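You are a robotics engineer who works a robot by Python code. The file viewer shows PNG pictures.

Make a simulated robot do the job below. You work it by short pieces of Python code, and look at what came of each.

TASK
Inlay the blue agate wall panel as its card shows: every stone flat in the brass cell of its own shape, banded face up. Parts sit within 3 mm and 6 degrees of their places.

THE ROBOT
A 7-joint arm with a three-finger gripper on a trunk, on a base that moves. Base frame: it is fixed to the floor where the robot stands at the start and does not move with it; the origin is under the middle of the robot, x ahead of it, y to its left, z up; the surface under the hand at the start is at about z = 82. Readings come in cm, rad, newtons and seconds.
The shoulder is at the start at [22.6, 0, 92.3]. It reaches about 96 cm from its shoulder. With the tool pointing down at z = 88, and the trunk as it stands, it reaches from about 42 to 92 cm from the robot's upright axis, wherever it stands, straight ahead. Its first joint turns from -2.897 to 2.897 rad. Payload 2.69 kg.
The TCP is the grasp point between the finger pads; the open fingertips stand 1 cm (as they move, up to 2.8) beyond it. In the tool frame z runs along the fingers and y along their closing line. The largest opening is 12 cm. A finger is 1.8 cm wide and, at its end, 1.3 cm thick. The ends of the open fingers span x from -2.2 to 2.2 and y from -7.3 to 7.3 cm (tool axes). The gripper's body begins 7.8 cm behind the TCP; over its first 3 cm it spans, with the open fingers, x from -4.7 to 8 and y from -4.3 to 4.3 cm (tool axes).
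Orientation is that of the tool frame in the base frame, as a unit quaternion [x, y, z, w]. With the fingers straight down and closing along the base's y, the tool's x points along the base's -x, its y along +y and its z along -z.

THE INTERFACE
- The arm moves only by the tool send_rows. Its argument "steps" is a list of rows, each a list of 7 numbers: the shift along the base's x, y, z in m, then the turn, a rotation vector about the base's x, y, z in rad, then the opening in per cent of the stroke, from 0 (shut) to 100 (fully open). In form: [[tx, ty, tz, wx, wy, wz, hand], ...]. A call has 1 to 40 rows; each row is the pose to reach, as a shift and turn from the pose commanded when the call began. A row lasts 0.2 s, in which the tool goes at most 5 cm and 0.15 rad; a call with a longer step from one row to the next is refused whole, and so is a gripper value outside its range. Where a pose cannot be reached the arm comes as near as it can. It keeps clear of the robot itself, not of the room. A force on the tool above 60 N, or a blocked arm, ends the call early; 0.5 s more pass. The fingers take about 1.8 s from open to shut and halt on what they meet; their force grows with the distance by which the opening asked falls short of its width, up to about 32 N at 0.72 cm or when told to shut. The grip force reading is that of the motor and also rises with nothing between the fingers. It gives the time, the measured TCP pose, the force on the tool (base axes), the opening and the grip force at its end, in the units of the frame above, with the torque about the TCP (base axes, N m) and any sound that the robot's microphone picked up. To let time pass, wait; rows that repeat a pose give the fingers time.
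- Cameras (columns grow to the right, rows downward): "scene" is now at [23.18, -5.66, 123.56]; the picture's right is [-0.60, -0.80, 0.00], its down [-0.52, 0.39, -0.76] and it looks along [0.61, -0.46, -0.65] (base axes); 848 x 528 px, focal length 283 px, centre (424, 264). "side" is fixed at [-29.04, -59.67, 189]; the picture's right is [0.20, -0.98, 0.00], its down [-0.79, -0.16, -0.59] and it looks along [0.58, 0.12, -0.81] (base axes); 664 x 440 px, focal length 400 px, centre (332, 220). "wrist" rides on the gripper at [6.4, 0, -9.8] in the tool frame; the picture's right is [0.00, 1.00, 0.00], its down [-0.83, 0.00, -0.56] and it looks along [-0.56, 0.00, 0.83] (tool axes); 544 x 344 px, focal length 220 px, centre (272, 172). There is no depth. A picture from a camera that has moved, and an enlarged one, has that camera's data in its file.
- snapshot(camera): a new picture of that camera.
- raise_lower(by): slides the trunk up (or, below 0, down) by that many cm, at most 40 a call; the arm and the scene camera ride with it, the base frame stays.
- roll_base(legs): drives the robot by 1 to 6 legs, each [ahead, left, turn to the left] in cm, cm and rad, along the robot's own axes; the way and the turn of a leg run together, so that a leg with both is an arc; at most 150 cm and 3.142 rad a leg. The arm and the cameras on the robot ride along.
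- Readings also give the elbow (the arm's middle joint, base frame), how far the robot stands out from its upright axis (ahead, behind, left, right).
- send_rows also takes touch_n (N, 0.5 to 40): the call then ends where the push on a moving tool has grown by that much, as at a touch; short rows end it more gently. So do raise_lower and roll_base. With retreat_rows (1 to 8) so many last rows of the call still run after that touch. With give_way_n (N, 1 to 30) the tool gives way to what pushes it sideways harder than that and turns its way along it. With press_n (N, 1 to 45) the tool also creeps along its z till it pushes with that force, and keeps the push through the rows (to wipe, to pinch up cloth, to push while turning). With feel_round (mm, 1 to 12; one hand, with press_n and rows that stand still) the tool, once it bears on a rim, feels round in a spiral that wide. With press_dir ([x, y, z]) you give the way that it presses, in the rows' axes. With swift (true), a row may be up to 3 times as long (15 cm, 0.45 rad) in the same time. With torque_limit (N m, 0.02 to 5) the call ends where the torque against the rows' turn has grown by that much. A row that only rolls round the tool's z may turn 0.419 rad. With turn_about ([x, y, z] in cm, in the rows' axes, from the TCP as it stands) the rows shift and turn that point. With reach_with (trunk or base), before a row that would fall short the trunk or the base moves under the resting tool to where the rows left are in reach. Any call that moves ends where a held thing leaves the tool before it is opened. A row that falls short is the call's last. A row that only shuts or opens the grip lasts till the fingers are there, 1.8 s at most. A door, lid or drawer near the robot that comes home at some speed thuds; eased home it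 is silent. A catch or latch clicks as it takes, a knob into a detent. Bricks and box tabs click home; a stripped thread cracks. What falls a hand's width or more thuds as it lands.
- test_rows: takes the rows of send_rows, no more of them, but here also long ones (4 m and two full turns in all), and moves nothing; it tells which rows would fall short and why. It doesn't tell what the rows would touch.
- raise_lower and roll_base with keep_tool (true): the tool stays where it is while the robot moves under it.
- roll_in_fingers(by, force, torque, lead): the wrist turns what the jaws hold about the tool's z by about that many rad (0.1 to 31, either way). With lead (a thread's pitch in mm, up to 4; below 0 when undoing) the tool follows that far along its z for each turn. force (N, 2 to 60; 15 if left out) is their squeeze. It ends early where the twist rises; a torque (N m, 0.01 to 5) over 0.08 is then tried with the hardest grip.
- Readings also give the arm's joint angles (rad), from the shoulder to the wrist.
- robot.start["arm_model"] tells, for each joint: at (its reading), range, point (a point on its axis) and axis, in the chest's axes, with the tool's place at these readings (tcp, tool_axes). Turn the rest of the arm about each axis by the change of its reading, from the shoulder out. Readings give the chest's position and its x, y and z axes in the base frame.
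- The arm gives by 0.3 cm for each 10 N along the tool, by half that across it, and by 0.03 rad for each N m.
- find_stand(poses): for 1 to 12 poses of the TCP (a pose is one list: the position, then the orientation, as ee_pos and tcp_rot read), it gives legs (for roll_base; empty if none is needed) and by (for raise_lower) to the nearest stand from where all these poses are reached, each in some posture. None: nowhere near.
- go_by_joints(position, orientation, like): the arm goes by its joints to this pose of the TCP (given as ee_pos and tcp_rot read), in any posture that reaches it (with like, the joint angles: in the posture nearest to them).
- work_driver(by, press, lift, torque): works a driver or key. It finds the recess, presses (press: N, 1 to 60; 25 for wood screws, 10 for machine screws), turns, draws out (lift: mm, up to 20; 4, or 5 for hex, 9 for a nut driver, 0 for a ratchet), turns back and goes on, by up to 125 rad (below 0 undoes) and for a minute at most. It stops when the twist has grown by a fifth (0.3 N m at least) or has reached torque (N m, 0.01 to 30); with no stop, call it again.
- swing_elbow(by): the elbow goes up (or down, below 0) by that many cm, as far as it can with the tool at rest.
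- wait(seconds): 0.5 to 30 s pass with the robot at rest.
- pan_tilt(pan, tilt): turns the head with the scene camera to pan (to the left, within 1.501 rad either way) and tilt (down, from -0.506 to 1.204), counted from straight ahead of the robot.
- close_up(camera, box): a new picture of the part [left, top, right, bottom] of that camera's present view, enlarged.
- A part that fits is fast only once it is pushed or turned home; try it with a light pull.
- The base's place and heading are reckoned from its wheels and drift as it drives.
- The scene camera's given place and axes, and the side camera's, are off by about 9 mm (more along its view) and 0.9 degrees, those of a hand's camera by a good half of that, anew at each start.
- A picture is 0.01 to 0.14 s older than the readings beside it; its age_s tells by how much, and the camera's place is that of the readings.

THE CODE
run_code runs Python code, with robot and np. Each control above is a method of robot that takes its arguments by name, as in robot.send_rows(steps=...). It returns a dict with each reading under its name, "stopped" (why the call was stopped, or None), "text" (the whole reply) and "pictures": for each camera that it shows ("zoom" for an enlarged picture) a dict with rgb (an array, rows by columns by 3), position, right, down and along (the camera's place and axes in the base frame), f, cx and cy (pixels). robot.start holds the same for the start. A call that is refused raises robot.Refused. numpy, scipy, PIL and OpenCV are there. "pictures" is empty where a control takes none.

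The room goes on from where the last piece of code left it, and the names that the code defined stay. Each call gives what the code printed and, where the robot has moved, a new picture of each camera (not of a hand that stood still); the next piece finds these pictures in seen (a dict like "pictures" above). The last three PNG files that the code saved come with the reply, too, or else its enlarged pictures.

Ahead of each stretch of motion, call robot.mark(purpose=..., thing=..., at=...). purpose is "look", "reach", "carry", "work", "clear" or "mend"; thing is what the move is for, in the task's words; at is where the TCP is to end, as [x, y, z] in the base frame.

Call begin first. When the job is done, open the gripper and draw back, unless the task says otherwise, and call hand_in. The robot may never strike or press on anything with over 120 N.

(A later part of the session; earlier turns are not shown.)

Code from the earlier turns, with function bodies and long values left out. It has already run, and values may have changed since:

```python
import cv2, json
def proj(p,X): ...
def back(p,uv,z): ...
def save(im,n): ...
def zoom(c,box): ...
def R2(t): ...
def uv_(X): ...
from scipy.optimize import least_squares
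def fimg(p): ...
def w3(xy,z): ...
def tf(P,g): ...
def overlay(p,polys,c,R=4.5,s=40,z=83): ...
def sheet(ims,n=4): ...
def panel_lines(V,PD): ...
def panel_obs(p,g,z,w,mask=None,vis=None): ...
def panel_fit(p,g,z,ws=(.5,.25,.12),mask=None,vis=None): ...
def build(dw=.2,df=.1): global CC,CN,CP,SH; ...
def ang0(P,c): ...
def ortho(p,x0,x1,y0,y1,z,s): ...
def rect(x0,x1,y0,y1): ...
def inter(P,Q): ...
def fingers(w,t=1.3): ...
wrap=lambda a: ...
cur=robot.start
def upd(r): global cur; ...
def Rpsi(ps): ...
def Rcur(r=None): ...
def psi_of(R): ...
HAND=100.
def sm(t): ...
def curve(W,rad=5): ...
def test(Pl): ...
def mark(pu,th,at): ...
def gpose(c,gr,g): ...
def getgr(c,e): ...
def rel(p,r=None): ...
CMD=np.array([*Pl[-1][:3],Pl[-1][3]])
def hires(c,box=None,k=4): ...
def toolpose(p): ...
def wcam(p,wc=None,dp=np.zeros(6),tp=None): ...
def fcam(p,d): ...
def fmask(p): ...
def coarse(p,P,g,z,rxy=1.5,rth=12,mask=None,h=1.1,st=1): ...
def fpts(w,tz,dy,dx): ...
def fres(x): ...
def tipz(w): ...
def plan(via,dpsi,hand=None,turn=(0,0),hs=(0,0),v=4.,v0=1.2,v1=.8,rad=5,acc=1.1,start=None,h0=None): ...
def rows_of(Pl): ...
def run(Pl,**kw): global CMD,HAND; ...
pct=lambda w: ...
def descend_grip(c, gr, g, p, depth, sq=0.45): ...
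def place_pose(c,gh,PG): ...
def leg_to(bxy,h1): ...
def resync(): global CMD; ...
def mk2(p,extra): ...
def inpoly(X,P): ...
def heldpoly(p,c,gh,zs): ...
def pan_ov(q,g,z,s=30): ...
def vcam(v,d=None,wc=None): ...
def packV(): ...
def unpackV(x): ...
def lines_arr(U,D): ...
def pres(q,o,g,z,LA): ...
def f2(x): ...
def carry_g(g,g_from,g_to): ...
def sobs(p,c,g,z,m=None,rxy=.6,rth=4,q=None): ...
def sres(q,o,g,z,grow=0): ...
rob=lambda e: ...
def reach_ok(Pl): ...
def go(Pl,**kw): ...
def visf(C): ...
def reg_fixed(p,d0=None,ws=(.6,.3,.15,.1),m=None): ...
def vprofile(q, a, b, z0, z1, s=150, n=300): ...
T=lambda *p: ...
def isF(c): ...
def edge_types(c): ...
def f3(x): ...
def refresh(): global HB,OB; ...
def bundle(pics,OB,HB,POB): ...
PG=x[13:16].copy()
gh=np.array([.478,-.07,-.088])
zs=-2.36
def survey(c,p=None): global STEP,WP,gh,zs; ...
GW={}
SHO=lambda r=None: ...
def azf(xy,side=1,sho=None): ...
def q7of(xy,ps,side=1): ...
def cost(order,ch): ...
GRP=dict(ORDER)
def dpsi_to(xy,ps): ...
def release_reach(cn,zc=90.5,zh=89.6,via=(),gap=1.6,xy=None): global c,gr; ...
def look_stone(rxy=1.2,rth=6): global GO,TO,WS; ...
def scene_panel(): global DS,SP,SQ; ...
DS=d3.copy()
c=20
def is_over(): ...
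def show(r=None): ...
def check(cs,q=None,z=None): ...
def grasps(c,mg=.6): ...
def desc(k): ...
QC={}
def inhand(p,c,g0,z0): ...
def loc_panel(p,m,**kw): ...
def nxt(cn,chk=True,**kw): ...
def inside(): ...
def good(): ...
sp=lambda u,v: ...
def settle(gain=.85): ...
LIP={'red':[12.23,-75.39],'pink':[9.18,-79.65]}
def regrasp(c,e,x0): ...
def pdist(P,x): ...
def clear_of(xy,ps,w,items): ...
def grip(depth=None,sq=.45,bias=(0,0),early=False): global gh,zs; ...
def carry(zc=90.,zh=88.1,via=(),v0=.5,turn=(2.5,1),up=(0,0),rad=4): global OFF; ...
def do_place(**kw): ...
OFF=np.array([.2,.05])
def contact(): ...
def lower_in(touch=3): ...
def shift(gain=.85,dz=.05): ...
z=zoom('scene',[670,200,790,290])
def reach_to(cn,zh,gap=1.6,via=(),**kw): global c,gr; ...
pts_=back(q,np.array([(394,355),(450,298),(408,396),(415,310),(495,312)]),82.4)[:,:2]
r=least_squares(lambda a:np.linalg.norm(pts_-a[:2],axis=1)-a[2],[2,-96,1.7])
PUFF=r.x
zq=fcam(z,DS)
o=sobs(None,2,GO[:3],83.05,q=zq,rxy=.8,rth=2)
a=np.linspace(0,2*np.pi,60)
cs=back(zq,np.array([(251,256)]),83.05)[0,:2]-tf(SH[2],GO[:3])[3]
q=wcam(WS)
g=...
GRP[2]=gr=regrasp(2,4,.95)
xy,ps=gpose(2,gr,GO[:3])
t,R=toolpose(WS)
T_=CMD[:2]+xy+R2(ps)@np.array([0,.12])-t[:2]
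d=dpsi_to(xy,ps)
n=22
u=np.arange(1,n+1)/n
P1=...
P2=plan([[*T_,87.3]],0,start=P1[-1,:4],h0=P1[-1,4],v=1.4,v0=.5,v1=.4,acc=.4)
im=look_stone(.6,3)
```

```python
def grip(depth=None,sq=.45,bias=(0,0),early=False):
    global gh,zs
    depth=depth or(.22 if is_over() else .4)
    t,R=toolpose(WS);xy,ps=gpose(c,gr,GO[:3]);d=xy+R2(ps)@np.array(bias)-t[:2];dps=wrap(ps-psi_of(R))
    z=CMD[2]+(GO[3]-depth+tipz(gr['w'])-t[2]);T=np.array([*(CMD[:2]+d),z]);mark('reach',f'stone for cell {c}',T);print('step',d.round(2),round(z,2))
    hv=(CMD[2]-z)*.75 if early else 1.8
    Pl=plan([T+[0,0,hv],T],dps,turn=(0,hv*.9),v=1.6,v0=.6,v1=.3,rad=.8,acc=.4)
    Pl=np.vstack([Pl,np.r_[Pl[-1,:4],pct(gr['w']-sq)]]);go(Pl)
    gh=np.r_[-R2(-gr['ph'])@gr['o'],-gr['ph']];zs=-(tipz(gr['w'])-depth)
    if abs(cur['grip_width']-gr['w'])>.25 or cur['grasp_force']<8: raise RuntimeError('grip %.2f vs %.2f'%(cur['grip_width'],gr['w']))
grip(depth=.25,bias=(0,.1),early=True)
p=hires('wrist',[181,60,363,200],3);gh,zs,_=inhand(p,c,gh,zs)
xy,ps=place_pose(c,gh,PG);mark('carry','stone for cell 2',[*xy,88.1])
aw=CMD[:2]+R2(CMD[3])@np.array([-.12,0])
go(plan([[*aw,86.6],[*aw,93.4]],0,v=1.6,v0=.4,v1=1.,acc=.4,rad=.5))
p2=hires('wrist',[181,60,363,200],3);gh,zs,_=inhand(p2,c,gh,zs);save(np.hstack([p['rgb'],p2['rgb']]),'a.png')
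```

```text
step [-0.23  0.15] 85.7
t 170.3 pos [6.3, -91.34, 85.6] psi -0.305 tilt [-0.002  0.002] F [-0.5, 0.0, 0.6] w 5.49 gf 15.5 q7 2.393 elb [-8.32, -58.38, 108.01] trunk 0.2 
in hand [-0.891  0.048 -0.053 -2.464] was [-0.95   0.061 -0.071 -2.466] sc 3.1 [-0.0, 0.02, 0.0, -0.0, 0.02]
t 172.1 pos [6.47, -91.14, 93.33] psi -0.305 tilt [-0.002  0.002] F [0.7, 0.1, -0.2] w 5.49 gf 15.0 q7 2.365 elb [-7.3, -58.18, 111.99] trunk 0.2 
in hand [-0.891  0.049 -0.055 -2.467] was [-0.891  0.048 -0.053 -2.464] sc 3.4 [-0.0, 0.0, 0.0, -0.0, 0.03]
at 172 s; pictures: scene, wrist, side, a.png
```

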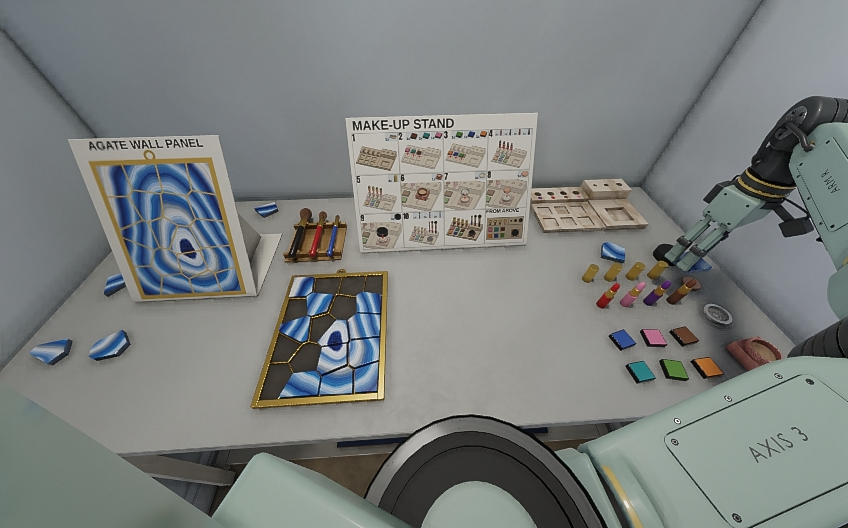

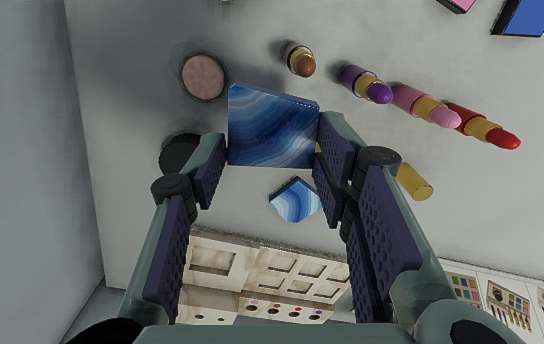

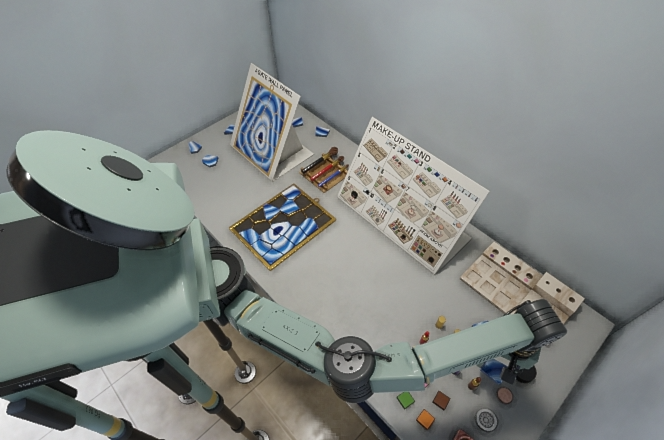

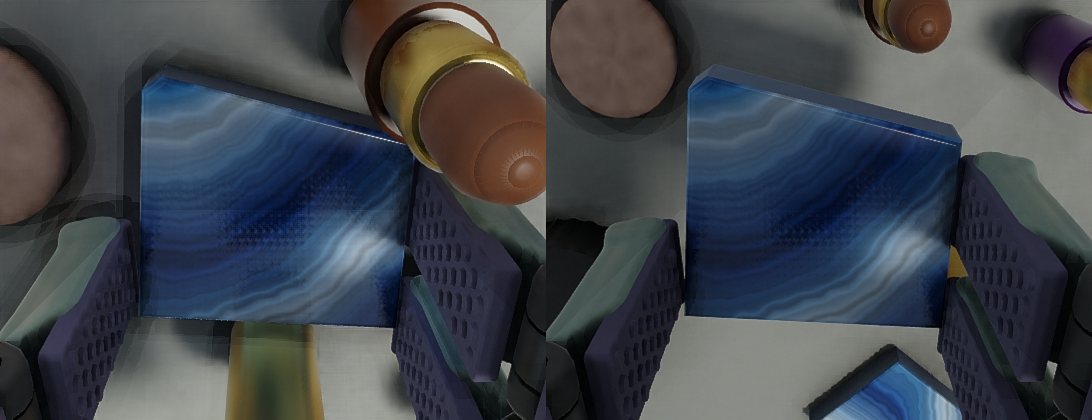

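```python
def plan(via,dpsi,hand=None,turn=(0,0),hs=(0,0),v=4.,v0=1.2,v1=.8,rad=5,acc=1.1,start=None,h0=None,wmax=.14):
    st=CMD if start is None else start;h0=HAND if h0 is None else h0
    P,s=curve([st[:3]]+list(via),rad);L=s[-1]
    def ramp(a,b):
        u=np.clip((s-a)/max(L-a-b,1e-6),0,1);return .5*u+.5*sm(u)
    ps=dpsi*ramp(*turn);h1=h0 if hand is None else hand;hd=h0+(h1-h0)*ramp(*hs)
    ds=np.diff(s);vm=np.minimum(v,np.minimum(wmax*ds/np.maximum(abs(np.diff(ps)),1e-9),11*ds/np.maximum(abs(np.diff(hd)),1e-9)))
    vm[0]=min(vm[0],v0);vm[-1]=min(vm[-1],v1)
    for i in range(1,len(vm)): vm[i]=min(vm[i],np.sqrt(vm[i-1]**2+2*acc*ds[i]))
    for i in range(len(vm)-2,-1,-1): vm[i]=min(vm[i],np.sqrt(vm[i+1]**2+2*acc*ds[i]))
    T=np.r_[0,np.cumsum(ds/vm)];n=int(np.ceil(T[-1]));tt=np.arange(1,n+1)*T[-1]/n
    f=lambda y:np.interp(tt,T,y)
    return np.stack([f(P[:,0]),f(P[:,1]),f(P[:,2]),st[3]+f(ps),f(hd)],1)
ghr=(gh.copy(),zs)
xy,ps=place_pose(c,gh,PG);xy=xy-OFF;d=dpsi_to(xy,ps);print(d)
Pl=plan([[24,-68,93.6],[*xy,90.5],[*xy,88.1]],d,turn=(0,1.2),v0=.8,v1=.5,rad=4,wmax=.18);print(len(Pl))
go(Pl,swift=True)
survey(c);dv=STEP['t'][:2]-CMD[:2];print('dev',dv.round(2),OFF,QC)
```

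```text
6.031800060775312
37
t 179.9 pos [53.43, -32.45, 88.1] psi -0.553 tilt [0.006 0.007] F [0.6, -0.2, 0.1] w 5.49 gf 15.8 q7 -1.78 elb [26.03, -55.71, 106.74] trunk 0.2 
in hand [-0.896  0.048 -0.053 -2.452] was [-0.891  0.049 -0.055 -2.467] sc 3.3 [-0.0, -0.0, 0.0, -0.0, 0.01]
panel n 213 res [0.007 0.017] dp [ 0.122  0.002 -0.034  0.002  0.001  0.   ] tool [ 53.6  -32.41  88.11] tilt [0.0022 0.0065]
step [-0.039  0.074] -0.0057 stone top 85.66
dev [ 0.16 -0.03] [0.1245318 0.061775 ] {'sc': np.float64(3.3033649039830615), 'e': np.float64(0.015936272342066626), 'dz': np.float64(0.015543267144494166), 'n': 213, 'pe': np.float64(0.01139479256473194)}
at 180 s; pictures: scene, wrist, side, a.png
```

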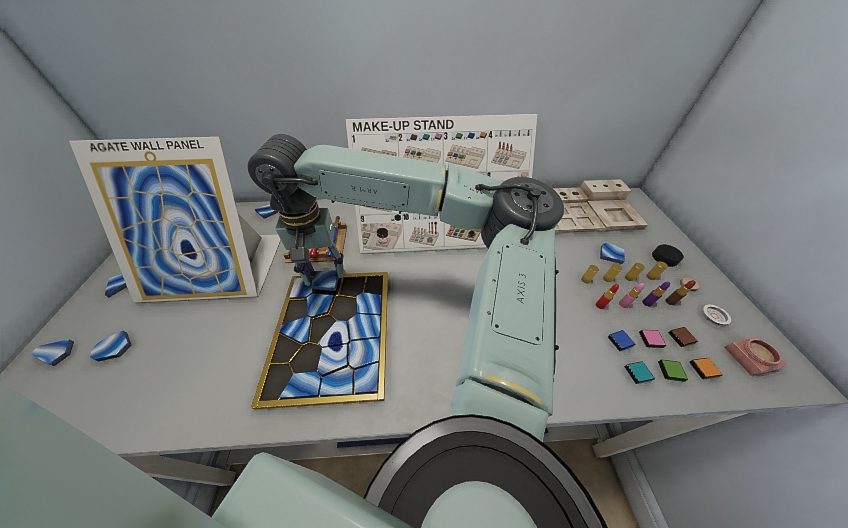

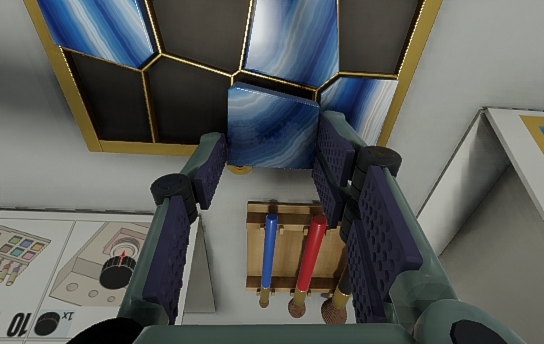

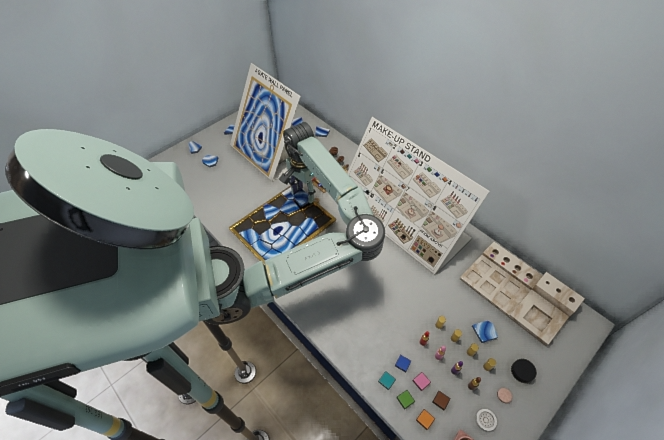

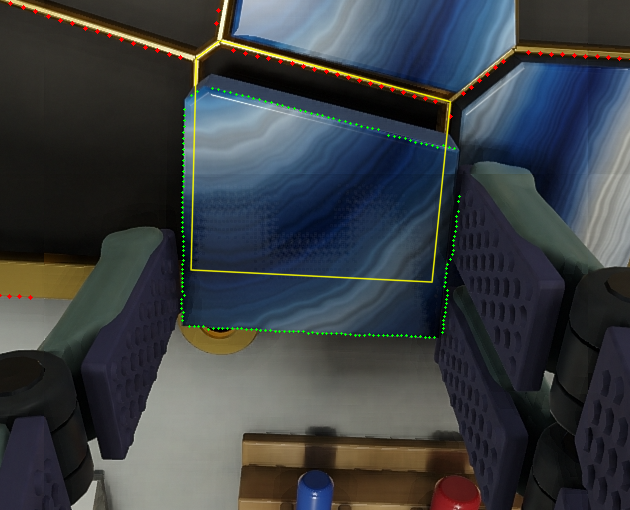

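```python
TIPO=.87;STEP['d']=STEP['d']*.8;lower_in();survey(c);contact()
```

```text
over True entry 86.60 end 86.53
t 181.4 pos [53.54, -32.33, 86.53] psi -0.559 tilt [-0.003  0.003] F [-1.4, -0.8, 1.2] w 5.49 gf 15.3 q7 -1.773 elb [26.19, -56.11, 105.74] trunk 0.2 
in hand [-0.902  0.049 -0.053 -2.442] was [-0.896  0.048 -0.053 -2.452] sc 3.5 [-0.0, -0.0, 0.0, -0.0, 0.02]
panel n 200 res [0.006 0.026] dp [0.101 0.04  0.024 0.001 0.002 0.001] tool [ 53.68 -32.25  86.53] tilt [-0.0027  0.003 ]
step [-0.095 -0.079] -0.0011 stone top 84.09
F [-1.4 -0.8  1.2] T [0.04 0.04 0.01] contact at hand x,y ~ [-2.9  0.7]
at 181 s; pictures: scene, wrist, side, a.png
```

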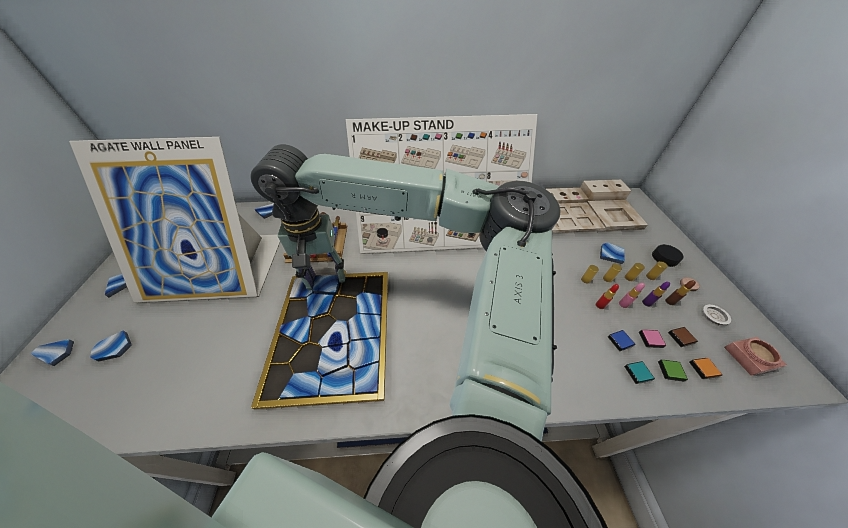

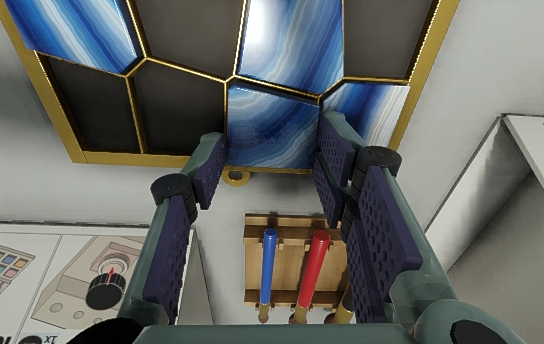

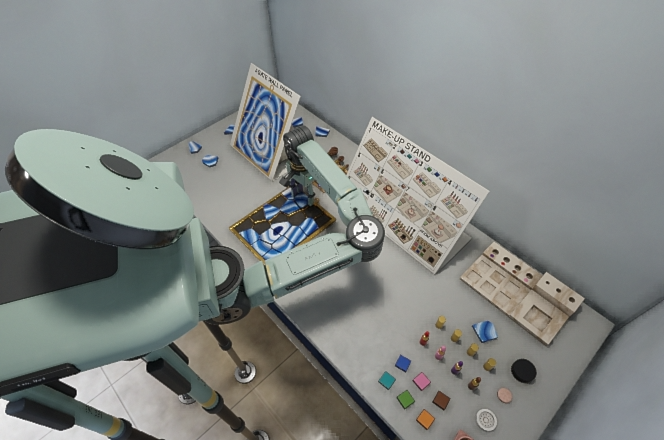

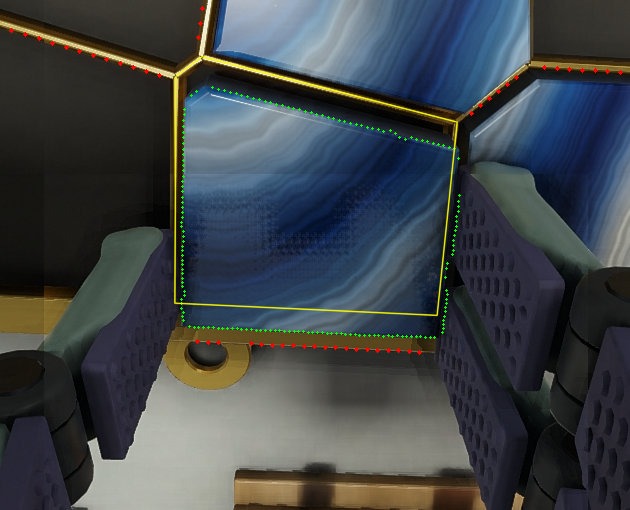

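```python
shift(.75,.02);contact()
if np.linalg.norm(STEP['d'])<.09 and STEP['top']<84.25:
    nxt(3,zc=92,zh=90.2,via=[[30,-72,92]])
```

```text
t 182.0 pos [53.5, -32.38, 86.52] psi -0.559 tilt [-0.001  0.004] F [-0.6, 0.7, -0.4] w 5.49 gf 15.4 q7 -1.773 elb [26.52, -55.89, 105.99] trunk 0.2 
in hand [-0.901  0.052 -0.053 -2.443] was [-0.902  0.049 -0.053 -2.442] sc 3.5 [-0.0, -0.0, 0.0, -0.0, 0.01]
panel n 197 res [0.005 0.025] dp [ 0.114  0.002 -0.058  0.001  0.001  0.002] tool [ 53.64 -32.3   86.5 ] tilt [-0.0013  0.004 ]
step [-0.061 -0.037] -0.0009 stone top 84.06
F [-0.6  0.7 -0.4] T [-0.01 -0.02 -0.01] contact at hand x,y ~ [7.4 0.8]
t 182.6 pos [53.49, -32.39, 86.57] psi -0.559 tilt [-0.001  0.004] F [0.5, 0.8, 0.0] w 6.13 gf 0.2 q7 -1.773 elb [26.13, -56.12, 105.66] trunk 0.2 
t 189.4 pos [18.43, -91.73, 89.97] psi 2.046 tilt [-0.001 -0.006] F [0.3, 0.4, -0.4] w 6.55 gf 0.1 q7 0.154 elb [-0.16, -60.53, 110.44] trunk 0.2 
stone 3 [ 18.287 -91.573   2.103  83.075] map [ 18.35 -91.68   2.1 ] sc 3.6 [0.01, -0.0, -0.0, 0.01, -0.01]
reg [-0.106  0.282  0.17  -0.001 -0.001 -0.002] 662 [0.005 0.013]
placed 2 off [0.08 0.02] deg -0.2 sc 3.7 grow 0.008 [-0.0, 0.02, 0.0, 0.0, -0.0]
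at 189 s; pictures: scene, wrist, side, a.png
```

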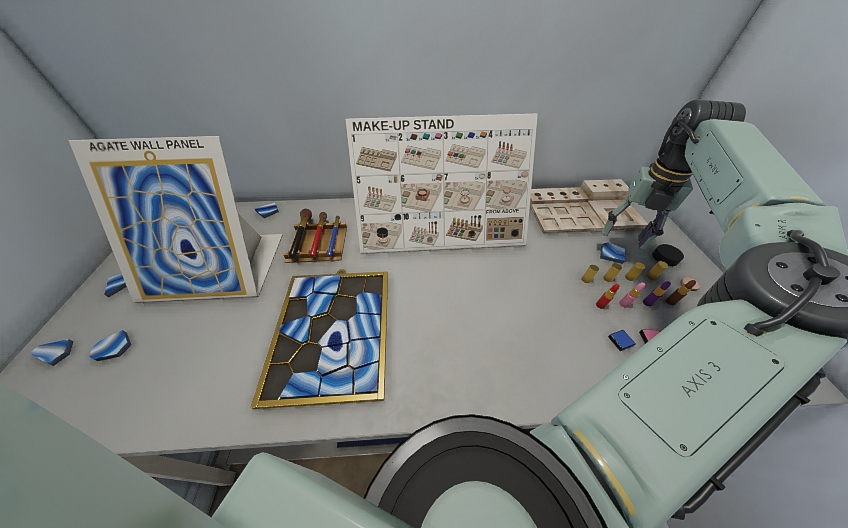

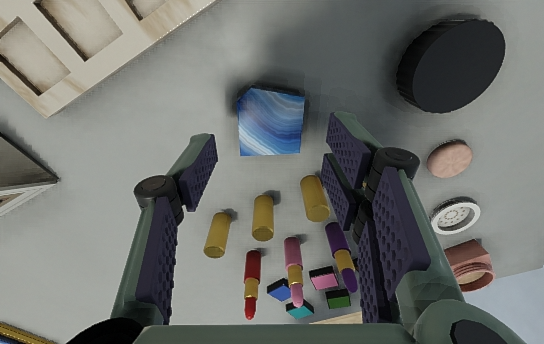

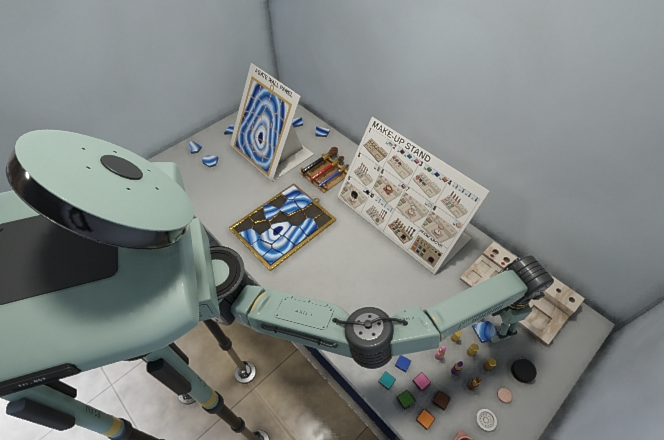

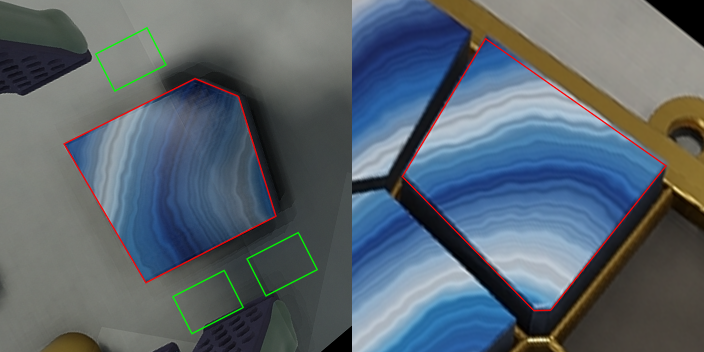

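```python
grip(depth=.23)
p=hires('wrist',[181,60,363,200],3);gh,zs,_=inhand(p,c,gh,zs)
do_place(zc=91.5,via=[[30,-72,91.5]],turn=(4,1));contact()
```

```text
step [ 0.04 -0.11] 85.84
t 191.9 pos [18.77, -92.05, 85.66] psi 2.039 tilt [-0.001 -0.006] F [0.1, -0.3, -0.2] w 5.0 gf 15.6 q7 0.173 elb [-0.18, -60.97, 108.44] trunk 0.2 
in hand [ 0.647 -0.038  0.065 -2.555] was [ 0.4   -0.039  0.06  -2.522] sc 3.4 [0.0, -0.0, -0.0, 0.0, -0.02]
t 198.4 pos [48.93, -36.02, 88.17] psi -0.677 tilt [-0.001  0.004] F [0.2, -0.2, -1.0] w 5.0 gf 15.5 q7 -1.695 elb [20.8, -58.81, 108.79] trunk 0.2 
in hand [ 0.632 -0.011  0.061 -2.536] was [ 0.647 -0.038  0.065 -2.555] sc 3.4 [-0.01, 0.01, 0.01, -0.0, 0.02]
panel n 191 res [0.006 0.013] dp [ 0.078  0.114 -0.051 -0.002  0.003  0.002] tool [ 49.09 -35.83  88.15] tilt [-0.0034  0.0013]
step [-0.15   0.108] 0.0 stone top 85.62
dev [ 0.28 -0.08] OFF [0.12 0.06]
over True entry 86.64 end 86.53
t 200.6 pos [48.74, -35.81, 86.59] psi -0.677 tilt [-0.001  0.004] F [0.2, -1.0, 0.9] w 5.0 gf 15.5 q7 -1.684 elb [20.94, -58.56, 108.06] trunk 0.1 stopped in row 7: the force on the tool changed by as much as was aske
in hand [ 0.636 -0.029  0.063 -2.537] was [ 0.632 -0.011  0.061 -2.536] sc 3.6 [-0.0, -0.0, 0.01, -0.0, 0.03]
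panel n 155 res [0.003 0.009] dp [ 0.187  0.142  0.01  -0.001  0.002  0.003] tool [ 49.02 -35.59  86.56] tilt [-0.003   0.0015]
step [-0.076 -0.109] -0.0022 stone top 84.03
dev [0.32 0.09]
F [ 0.2 -1.   0.9] T [-0.02 -0.04  0.03] contact at hand x,y ~ [2.7 0.6]
at 201 s; pictures: scene, wrist, side, a.png
```

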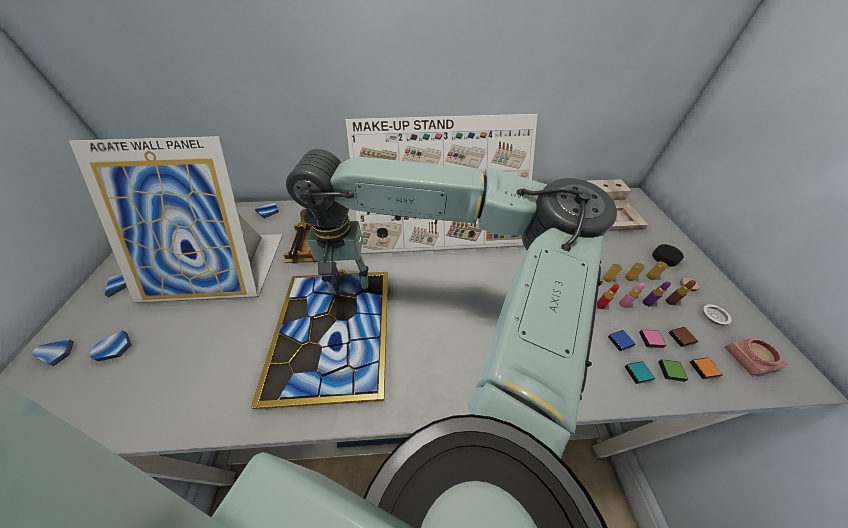

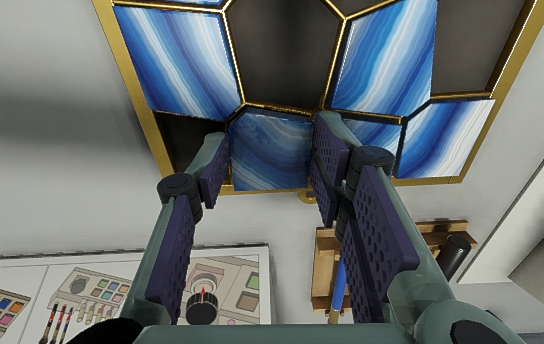

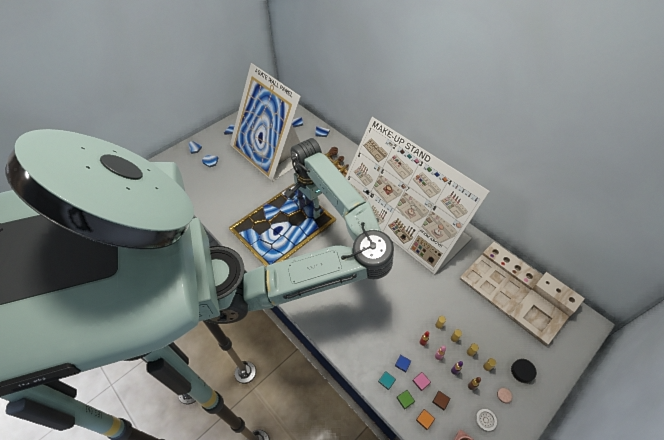

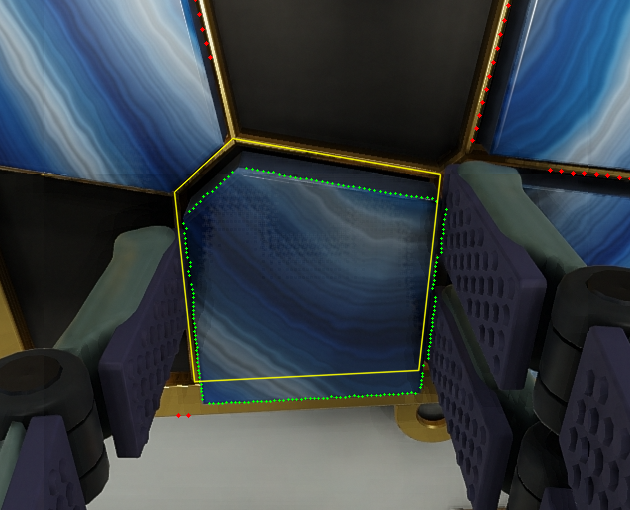

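```python
shift(.75,.03);contact()
for k in(14,10,13,17,7,5,4): desc(k)
```

```text
t 201.1 pos [48.82, -35.86, 86.66] psi -0.677 tilt [-0.001  0.004] F [-0.2, 0.0, -0.4] w 5.0 gf 15.9 q7 -1.686 elb [20.62, -58.52, 107.93] trunk 0.1 
in hand [ 6.290e-01 -2.000e-03  6.000e-02 -2.525e+00] was [ 0.636 -0.029  0.063 -2.537] sc 3.6 [-0.01, 0.01, 0.01, -0.0, 0.01]
panel n 155 res [0.004 0.008] dp [ 0.143  0.174 -0.07  -0.002  0.003  0.003] tool [ 48.97 -35.65  86.62] tilt [-0.0033  0.0013]
step [-0.039 -0.078] 0.0011 stone top 84.09
F [-0.2  0.  -0.4] T [ 0.02  0.   -0.01] contact at hand x,y ~ [-4.2  5.2]
14 e1 cost 0.0 w 5.5 al 0 x0 -0.05 kx 0.10 ov 1.4 sup 1.6 [9, 10, 17, 18]
14 e2 cost 0.3 w 5.2 al 0 x0 0.50 kx 0.76 ov 1.4 sup 1.5 [13, 15, 17]
14 e0 cost 0.6 w 5.6 al 0 x0 -0.10 kx -0.02 ov 0.8 sup 1.1 [11, 13, 15, 17, 18]
14 e6 cost 2.2 w 5.4 al 0 x0 -0.85 kx -1.11 ov 0.6 sup 0.8 [13, 15, 17, 18]
10 e1 cost 0.1 w 4.5 al 0 x0 -0.30 kx -0.55 ov 1.8 sup 1.9 [5, 6, 9, 11]
10 e4 cost 0.6 w 4.7 al 0 x0 0.65 kx 0.95 ov 1.0 sup 1.1 [6, 7, 9, 11]
10 e2 cost 1.6 w 6.0 al 0 x0 0.35 kx 0.63 ov 0.6 sup 0.8 [6, 7, 9, 11, 14]
13 e2 cost 0.1 w 4.9 al 0 x0 -0.20 kx -0.47 ov 2.0 sup 1.9 [9, 17]
13 e3 cost 0.2 w 4.6 al 0 x0 0.40 kx 0.66 ov 2.4 sup 1.9 [9, 14]
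17 e4 cost 0.5 w 4.4 al 0 x0 0.65 kx 0.90 ov 1.9 sup 1.9 [14, 18]
17 e3 cost 0.9 w 6.0 al 0 x0 0.00 kx -0.90 ov 0.8 sup 1.0 [13, 14]
17 e0 cost 1.1 w 6.0 al 0 x0 -0.05 kx 0.85 ov 0.6 sup 1.0 [13]
17 e1 cost 2.5 w 4.2 al 20 x0 0.40 kx -0.50 ov 1.7 sup 1.2 [18]
7 e4 cost 0.0 w 5.7 al 0 x0 0.10 kx -0.12 ov 1.1 sup 1.7 [3, 8, 10, 11]
7 e3 cost 0.4 w 5.4 al 0 x0 0.55 kx 0.84 ov 1.2 sup 1.3 [6, 8, 10, 12]
7 e0 cost 0.4 w 5.9 al 0 x0 0.10 kx -0.19 ov 0.9 sup 1.0 [3, 6, 8, 10, 11]
7 e6 cost 1.8 w 5.2 al 17 x0 0.40 kx -0.50 ov 1.7 sup 1.2 [6, 8]
5 e0 cost 0.5 w 5.5 al 0 x0 0.65 kx 0.91 ov 1.8 sup 1.9 [1, 9]
5 e3 cost 1.1 w 4.2 al 14 x0 0.40 kx -0.50 ov 1.8 sup 1.3 [6]
5 e1 cost 1.1 w 4.2 al 14 x0 -0.40 kx 0.50 ov 1.4 sup 1.3 [6]
5 e2 cost 2.3 w 5.4 al 19 x0 0.05 kx -0.85 ov 1.1 sup 1.0 [1, 6, 9]
4 e1 cost 0.1 w 3.8 al 4 x0 -0.40 kx 0.50 ov 1.7 sup 1.3 [3]
4 e3 cost 0.1 w 3.8 al 4 x0 0.40 kx -0.50 ov 1.6 sup 1.3 [3]
4 e0 cost 0.9 w 5.3 al 0 x0 -0.90 kx -1.18 ov 1.1 sup 1.2 [8]
4 e2 cost 1.1 w 5.1 al 13 x0 -0.25 kx 0.65 ov 1.1 sup 1.2 [8]
at 201 s; pictures: scene, wrist, side, a.png
```

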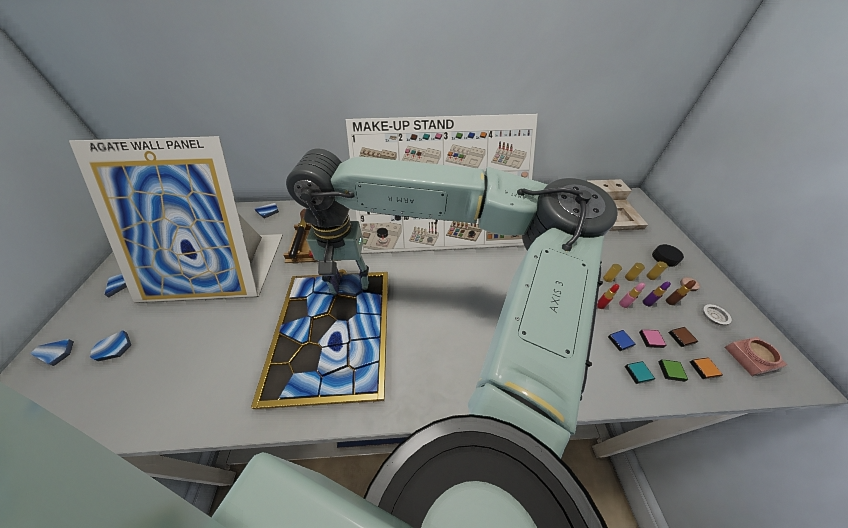

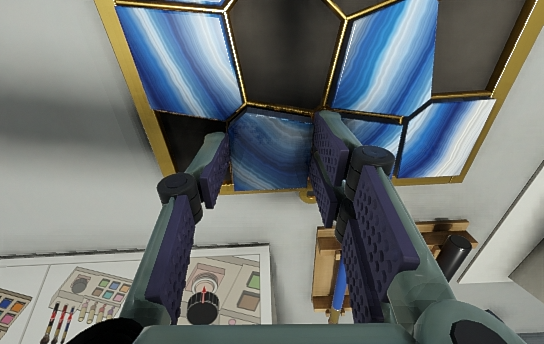

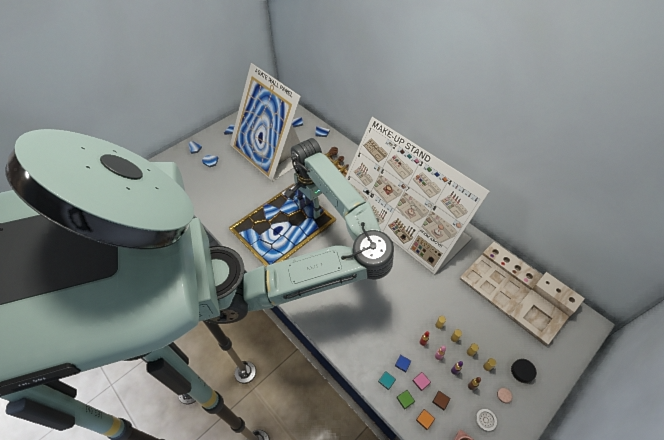

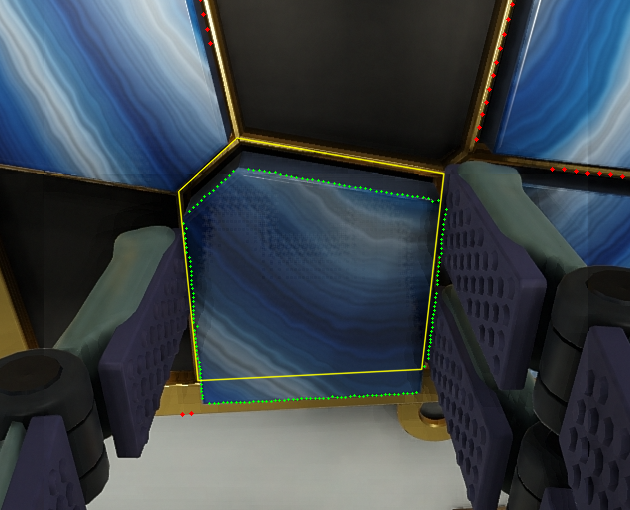

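```python
GW[14]=np.array([65.75,6.85,1.64]);nxt(14,via=[[55,-15,90.5]],zh=89.4)
```

```text
t 201.7 pos [48.82, -35.86, 86.67] psi -0.677 tilt [-0.001  0.004] F [0.2, 0.0, 0.6] w 5.53 gf 0.1 q7 -1.686 elb [20.62, -58.52, 107.93] trunk 0.1 
t 205.3 pos [65.36, 6.41, 89.21] psi -1.554 tilt [-0.004  0.001] F [0.6, -0.1, -0.6] w 6.76 gf 0.1 q7 -0.646 elb [41.95, -20.77, 110.27] trunk 0.1 
stone 14 [65.65   6.683  1.645 83.042] map [65.75  6.85  1.64] sc 3.5 [0.0, -0.01, 0.01, -0.0, -0.0, -0.01, 0.0]
reg [-0.088  0.384  0.18  -0.002 -0.    -0.003] 226 [0.006 0.017]
placed 3 off [ 0.05 -0.01] deg -0.1 sc 4.0 grow 0.014 [0.01, -0.01, -0.0, 0.01, -0.01]
at 205 s; pictures: scene, wrist, side, a.png
```

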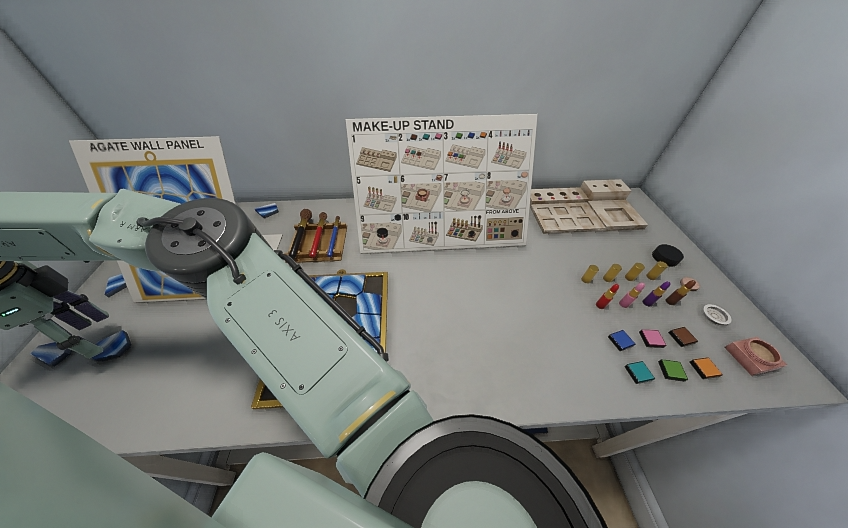

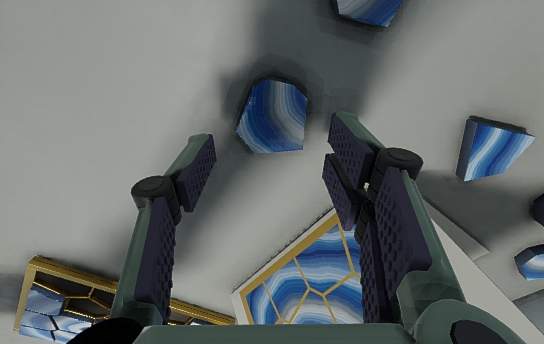

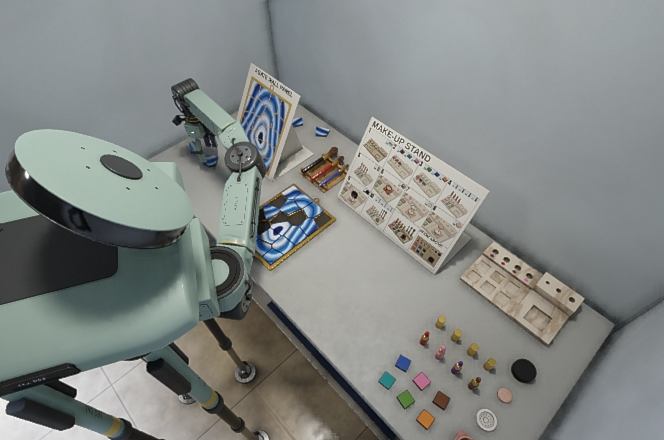

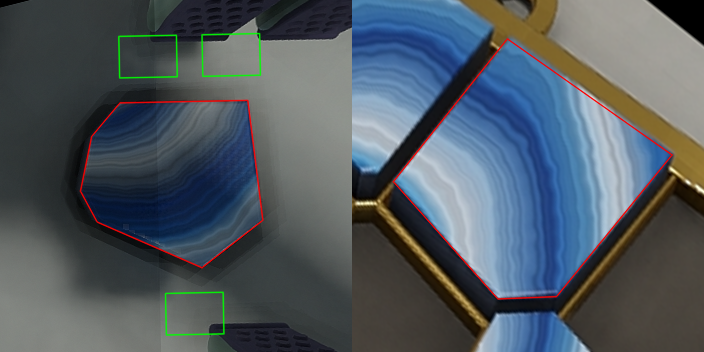

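```python
WF=hires('wrist',[363,0,544,344],3)
OFF=np.array([.22,.08])
def carry(zc=90.,zh=88.1,via=(),v0=.5,turn=(2.5,1),up=(0,0),rad=4,**kw):
    xy,ps=place_pose(c,gh,PG);xy=xy-OFF;mark('carry',f'stone for cell {c}',[*xy,zh])
    go(plan([[*(CMD[:2]+up),zc],*via,[*xy,max(zh+1.6,min(zc,91))],[*xy,zh]],dpsi_to(xy,ps),turn=turn,v0=v0,v1=.4,rad=rad,**kw))
    if cur['grasp_force']<8: raise RuntimeError('lost')
    survey(c);dv=STEP['t'][:2]-CMD[:2];print('dev',dv.round(2),'OFF',OFF.round(2));STEP['d']=STEP['d']+.55*np.clip(dv-OFF,-.2,.2)
def held_ref():
    global gh,zs
    p=hires('wrist',[181,60,363,200],3);gh,zs,_=inhand(p,c,gh,zs)
grip(depth=.23);held_ref()
do_place(via=[[53,-12,90.3]]);contact()
```

```text
step [-0.05 -0.19] 85.73
t 207.8 pos [65.28, 6.04, 85.59] psi -1.554 tilt [-0.003 -0.   ] F [0.4, -0.2, 0.0] w 5.16 gf 15.5 q7 -0.627 elb [42.27, -21.54, 108.89] trunk 0.1 
in hand [-0.566  0.256  3.2   -2.569] was [-0.5    0.282  3.196 -2.509] sc 3.2 [-0.0, -0.01, 0.01, -0.01, -0.01, -0.01, 0.0]
t 212.2 pos [39.5, -20.88, 88.03] psi 2.473 tilt [-0.003 -0.003] F [0.3, -0.1, -1.0] w 5.16 gf 14.8 q7 1.939 elb [25.96, -54.17, 115.04] trunk 0.1 
in hand [-0.559  0.246  3.202 -2.593] was [-0.566  0.256  3.2   -2.569] sc 2.8 [-0.0, 0.0, -0.01, -0.01, 0.0, -0.02, 0.0]
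panel n 251 res [0.006 0.015] dp [ 0.119  0.179 -0.14   0.001  0.002  0.   ] tool [ 39.62 -20.79  87.88] tilt [-0.0041 -0.0018]
step [0.061 0.063] -0.0052 stone top 85.28
dev [0.17 0.01] OFF [0.22 0.08]
over True entry 86.97 end 86.79
t 213.9 pos [39.55, -20.71, 86.8] psi 2.465 tilt [-0.003 -0.003] F [0.5, -0.6, -0.8] w 5.16 gf 15.2 q7 1.958 elb [26.14, -53.98, 114.5] trunk 0.1 
in hand [-0.559  0.248  3.195 -2.591] was [-0.559  0.246  3.202 -2.593] sc 2.5 [-0.01, 0.01, -0.01, 0.0, 0.0, -0.01, 0.0]
panel n 218 res [0.004 0.022] dp [ 0.003  0.091 -0.16   0.     0.001 -0.   ] tool [ 39.57 -20.64  86.68] tilt [-0.0032 -0.0015]
step [ 0.109 -0.088] 0.01 stone top 84.09
dev [0.08 0.14]
F [ 0.5 -0.6 -0.8] T [ 0.   -0.02  0.04] contact at hand x,y ~ [-5.2 -4.2]
at 214 s; pictures: scene, wrist, side, a.png
```

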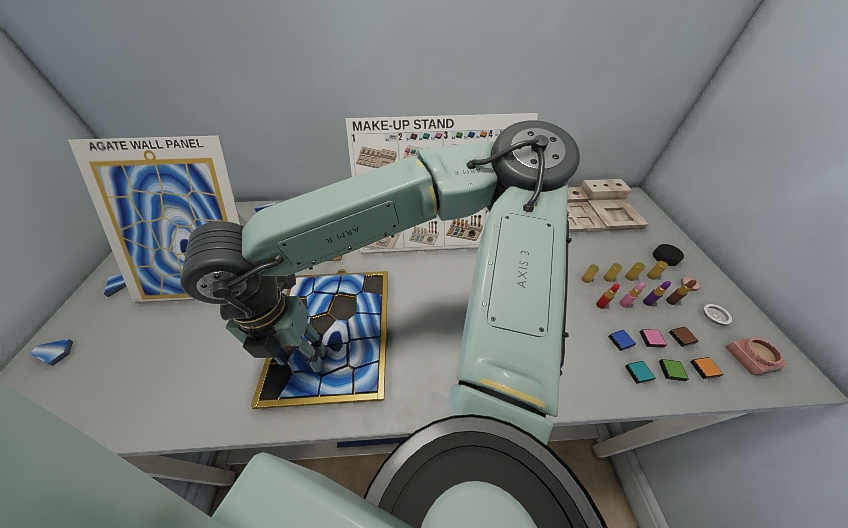

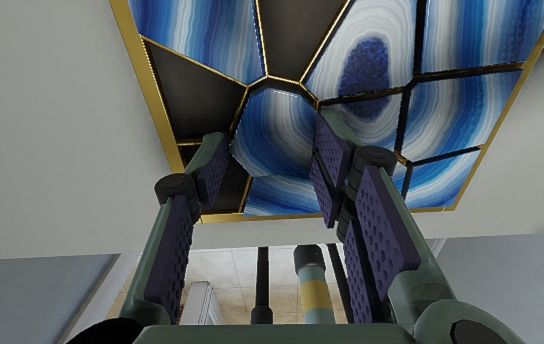

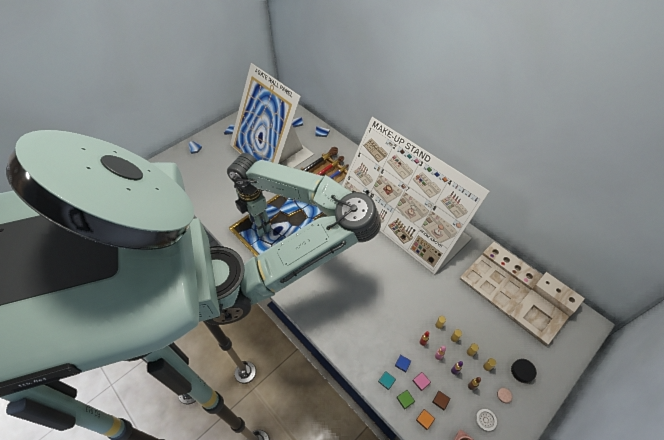

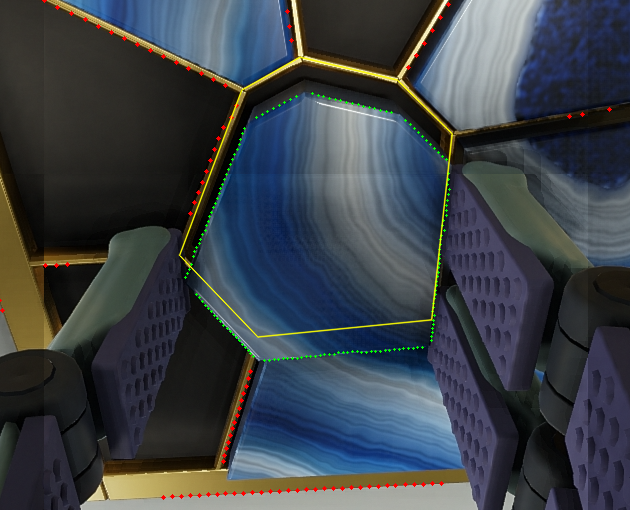

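```python
shift(.75,-.08);contact()
```

```text
t 214.4 pos [39.57, -20.73, 86.62] psi 2.475 tilt [-0.003 -0.003] F [0.1, -0.1, -0.8] w 5.16 gf 15.4 q7 1.944 elb [26.25, -54.02, 114.39] trunk 0.1 
in hand [-0.561  0.252  3.195 -2.576] was [-0.559  0.248  3.195 -2.591] sc 3.1 [-0.01, 0.01, -0.02, 0.0, 0.0, -0.01, 0.01]
panel n 202 res [0.003 0.014] dp [ 0.12   0.112 -0.025  0.     0.002 -0.003] tool [ 39.7  -20.74  86.6 ] tilt [-0.0045 -0.0016]
step [-0.018  0.013] 0.0035 stone top 84.02
F [ 0.1 -0.1 -0.8] T [-0.01 -0.01 -0.04] contact at hand x,y ~ [-4.7  0.5]
at 214 s; pictures: scene, wrist, side, a.png
```

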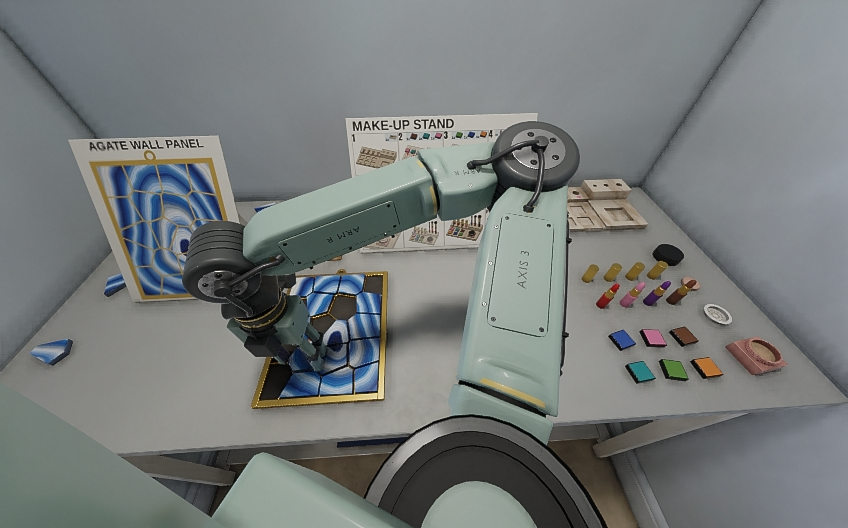

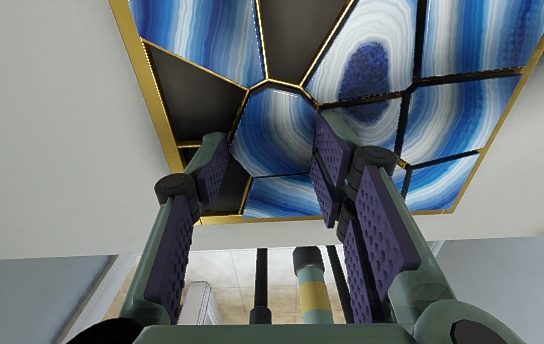

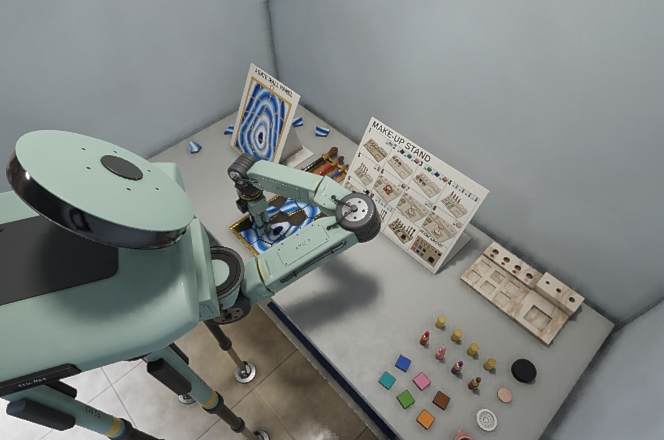

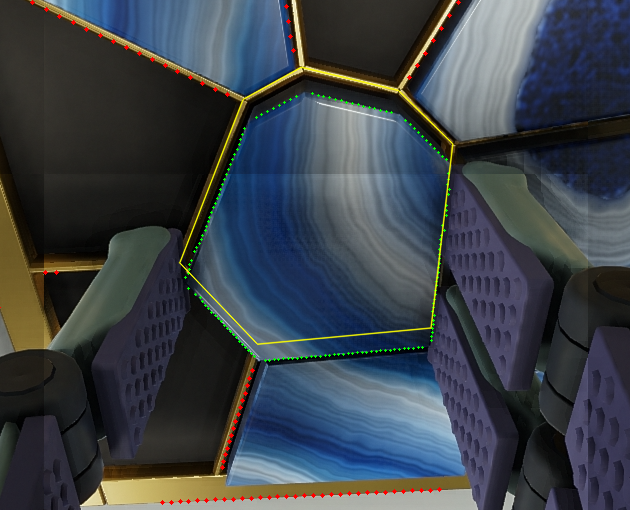

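```python
za=zoom('scene',[60,125,290,268]);zb=zoom('side',[205,50,345,190])
save(za['rgb'],'a.png');save(zb['rgb'],'b.png');save(WF['rgb'][250:950],'c.png')
TH=PG[2]+.0075
print(uv_(PG[:2]),TH)
```

```text
[50.89556775  1.74452559] -0.6062692202417272
at 214 s; pictures: a.png, b.png, c.png
```

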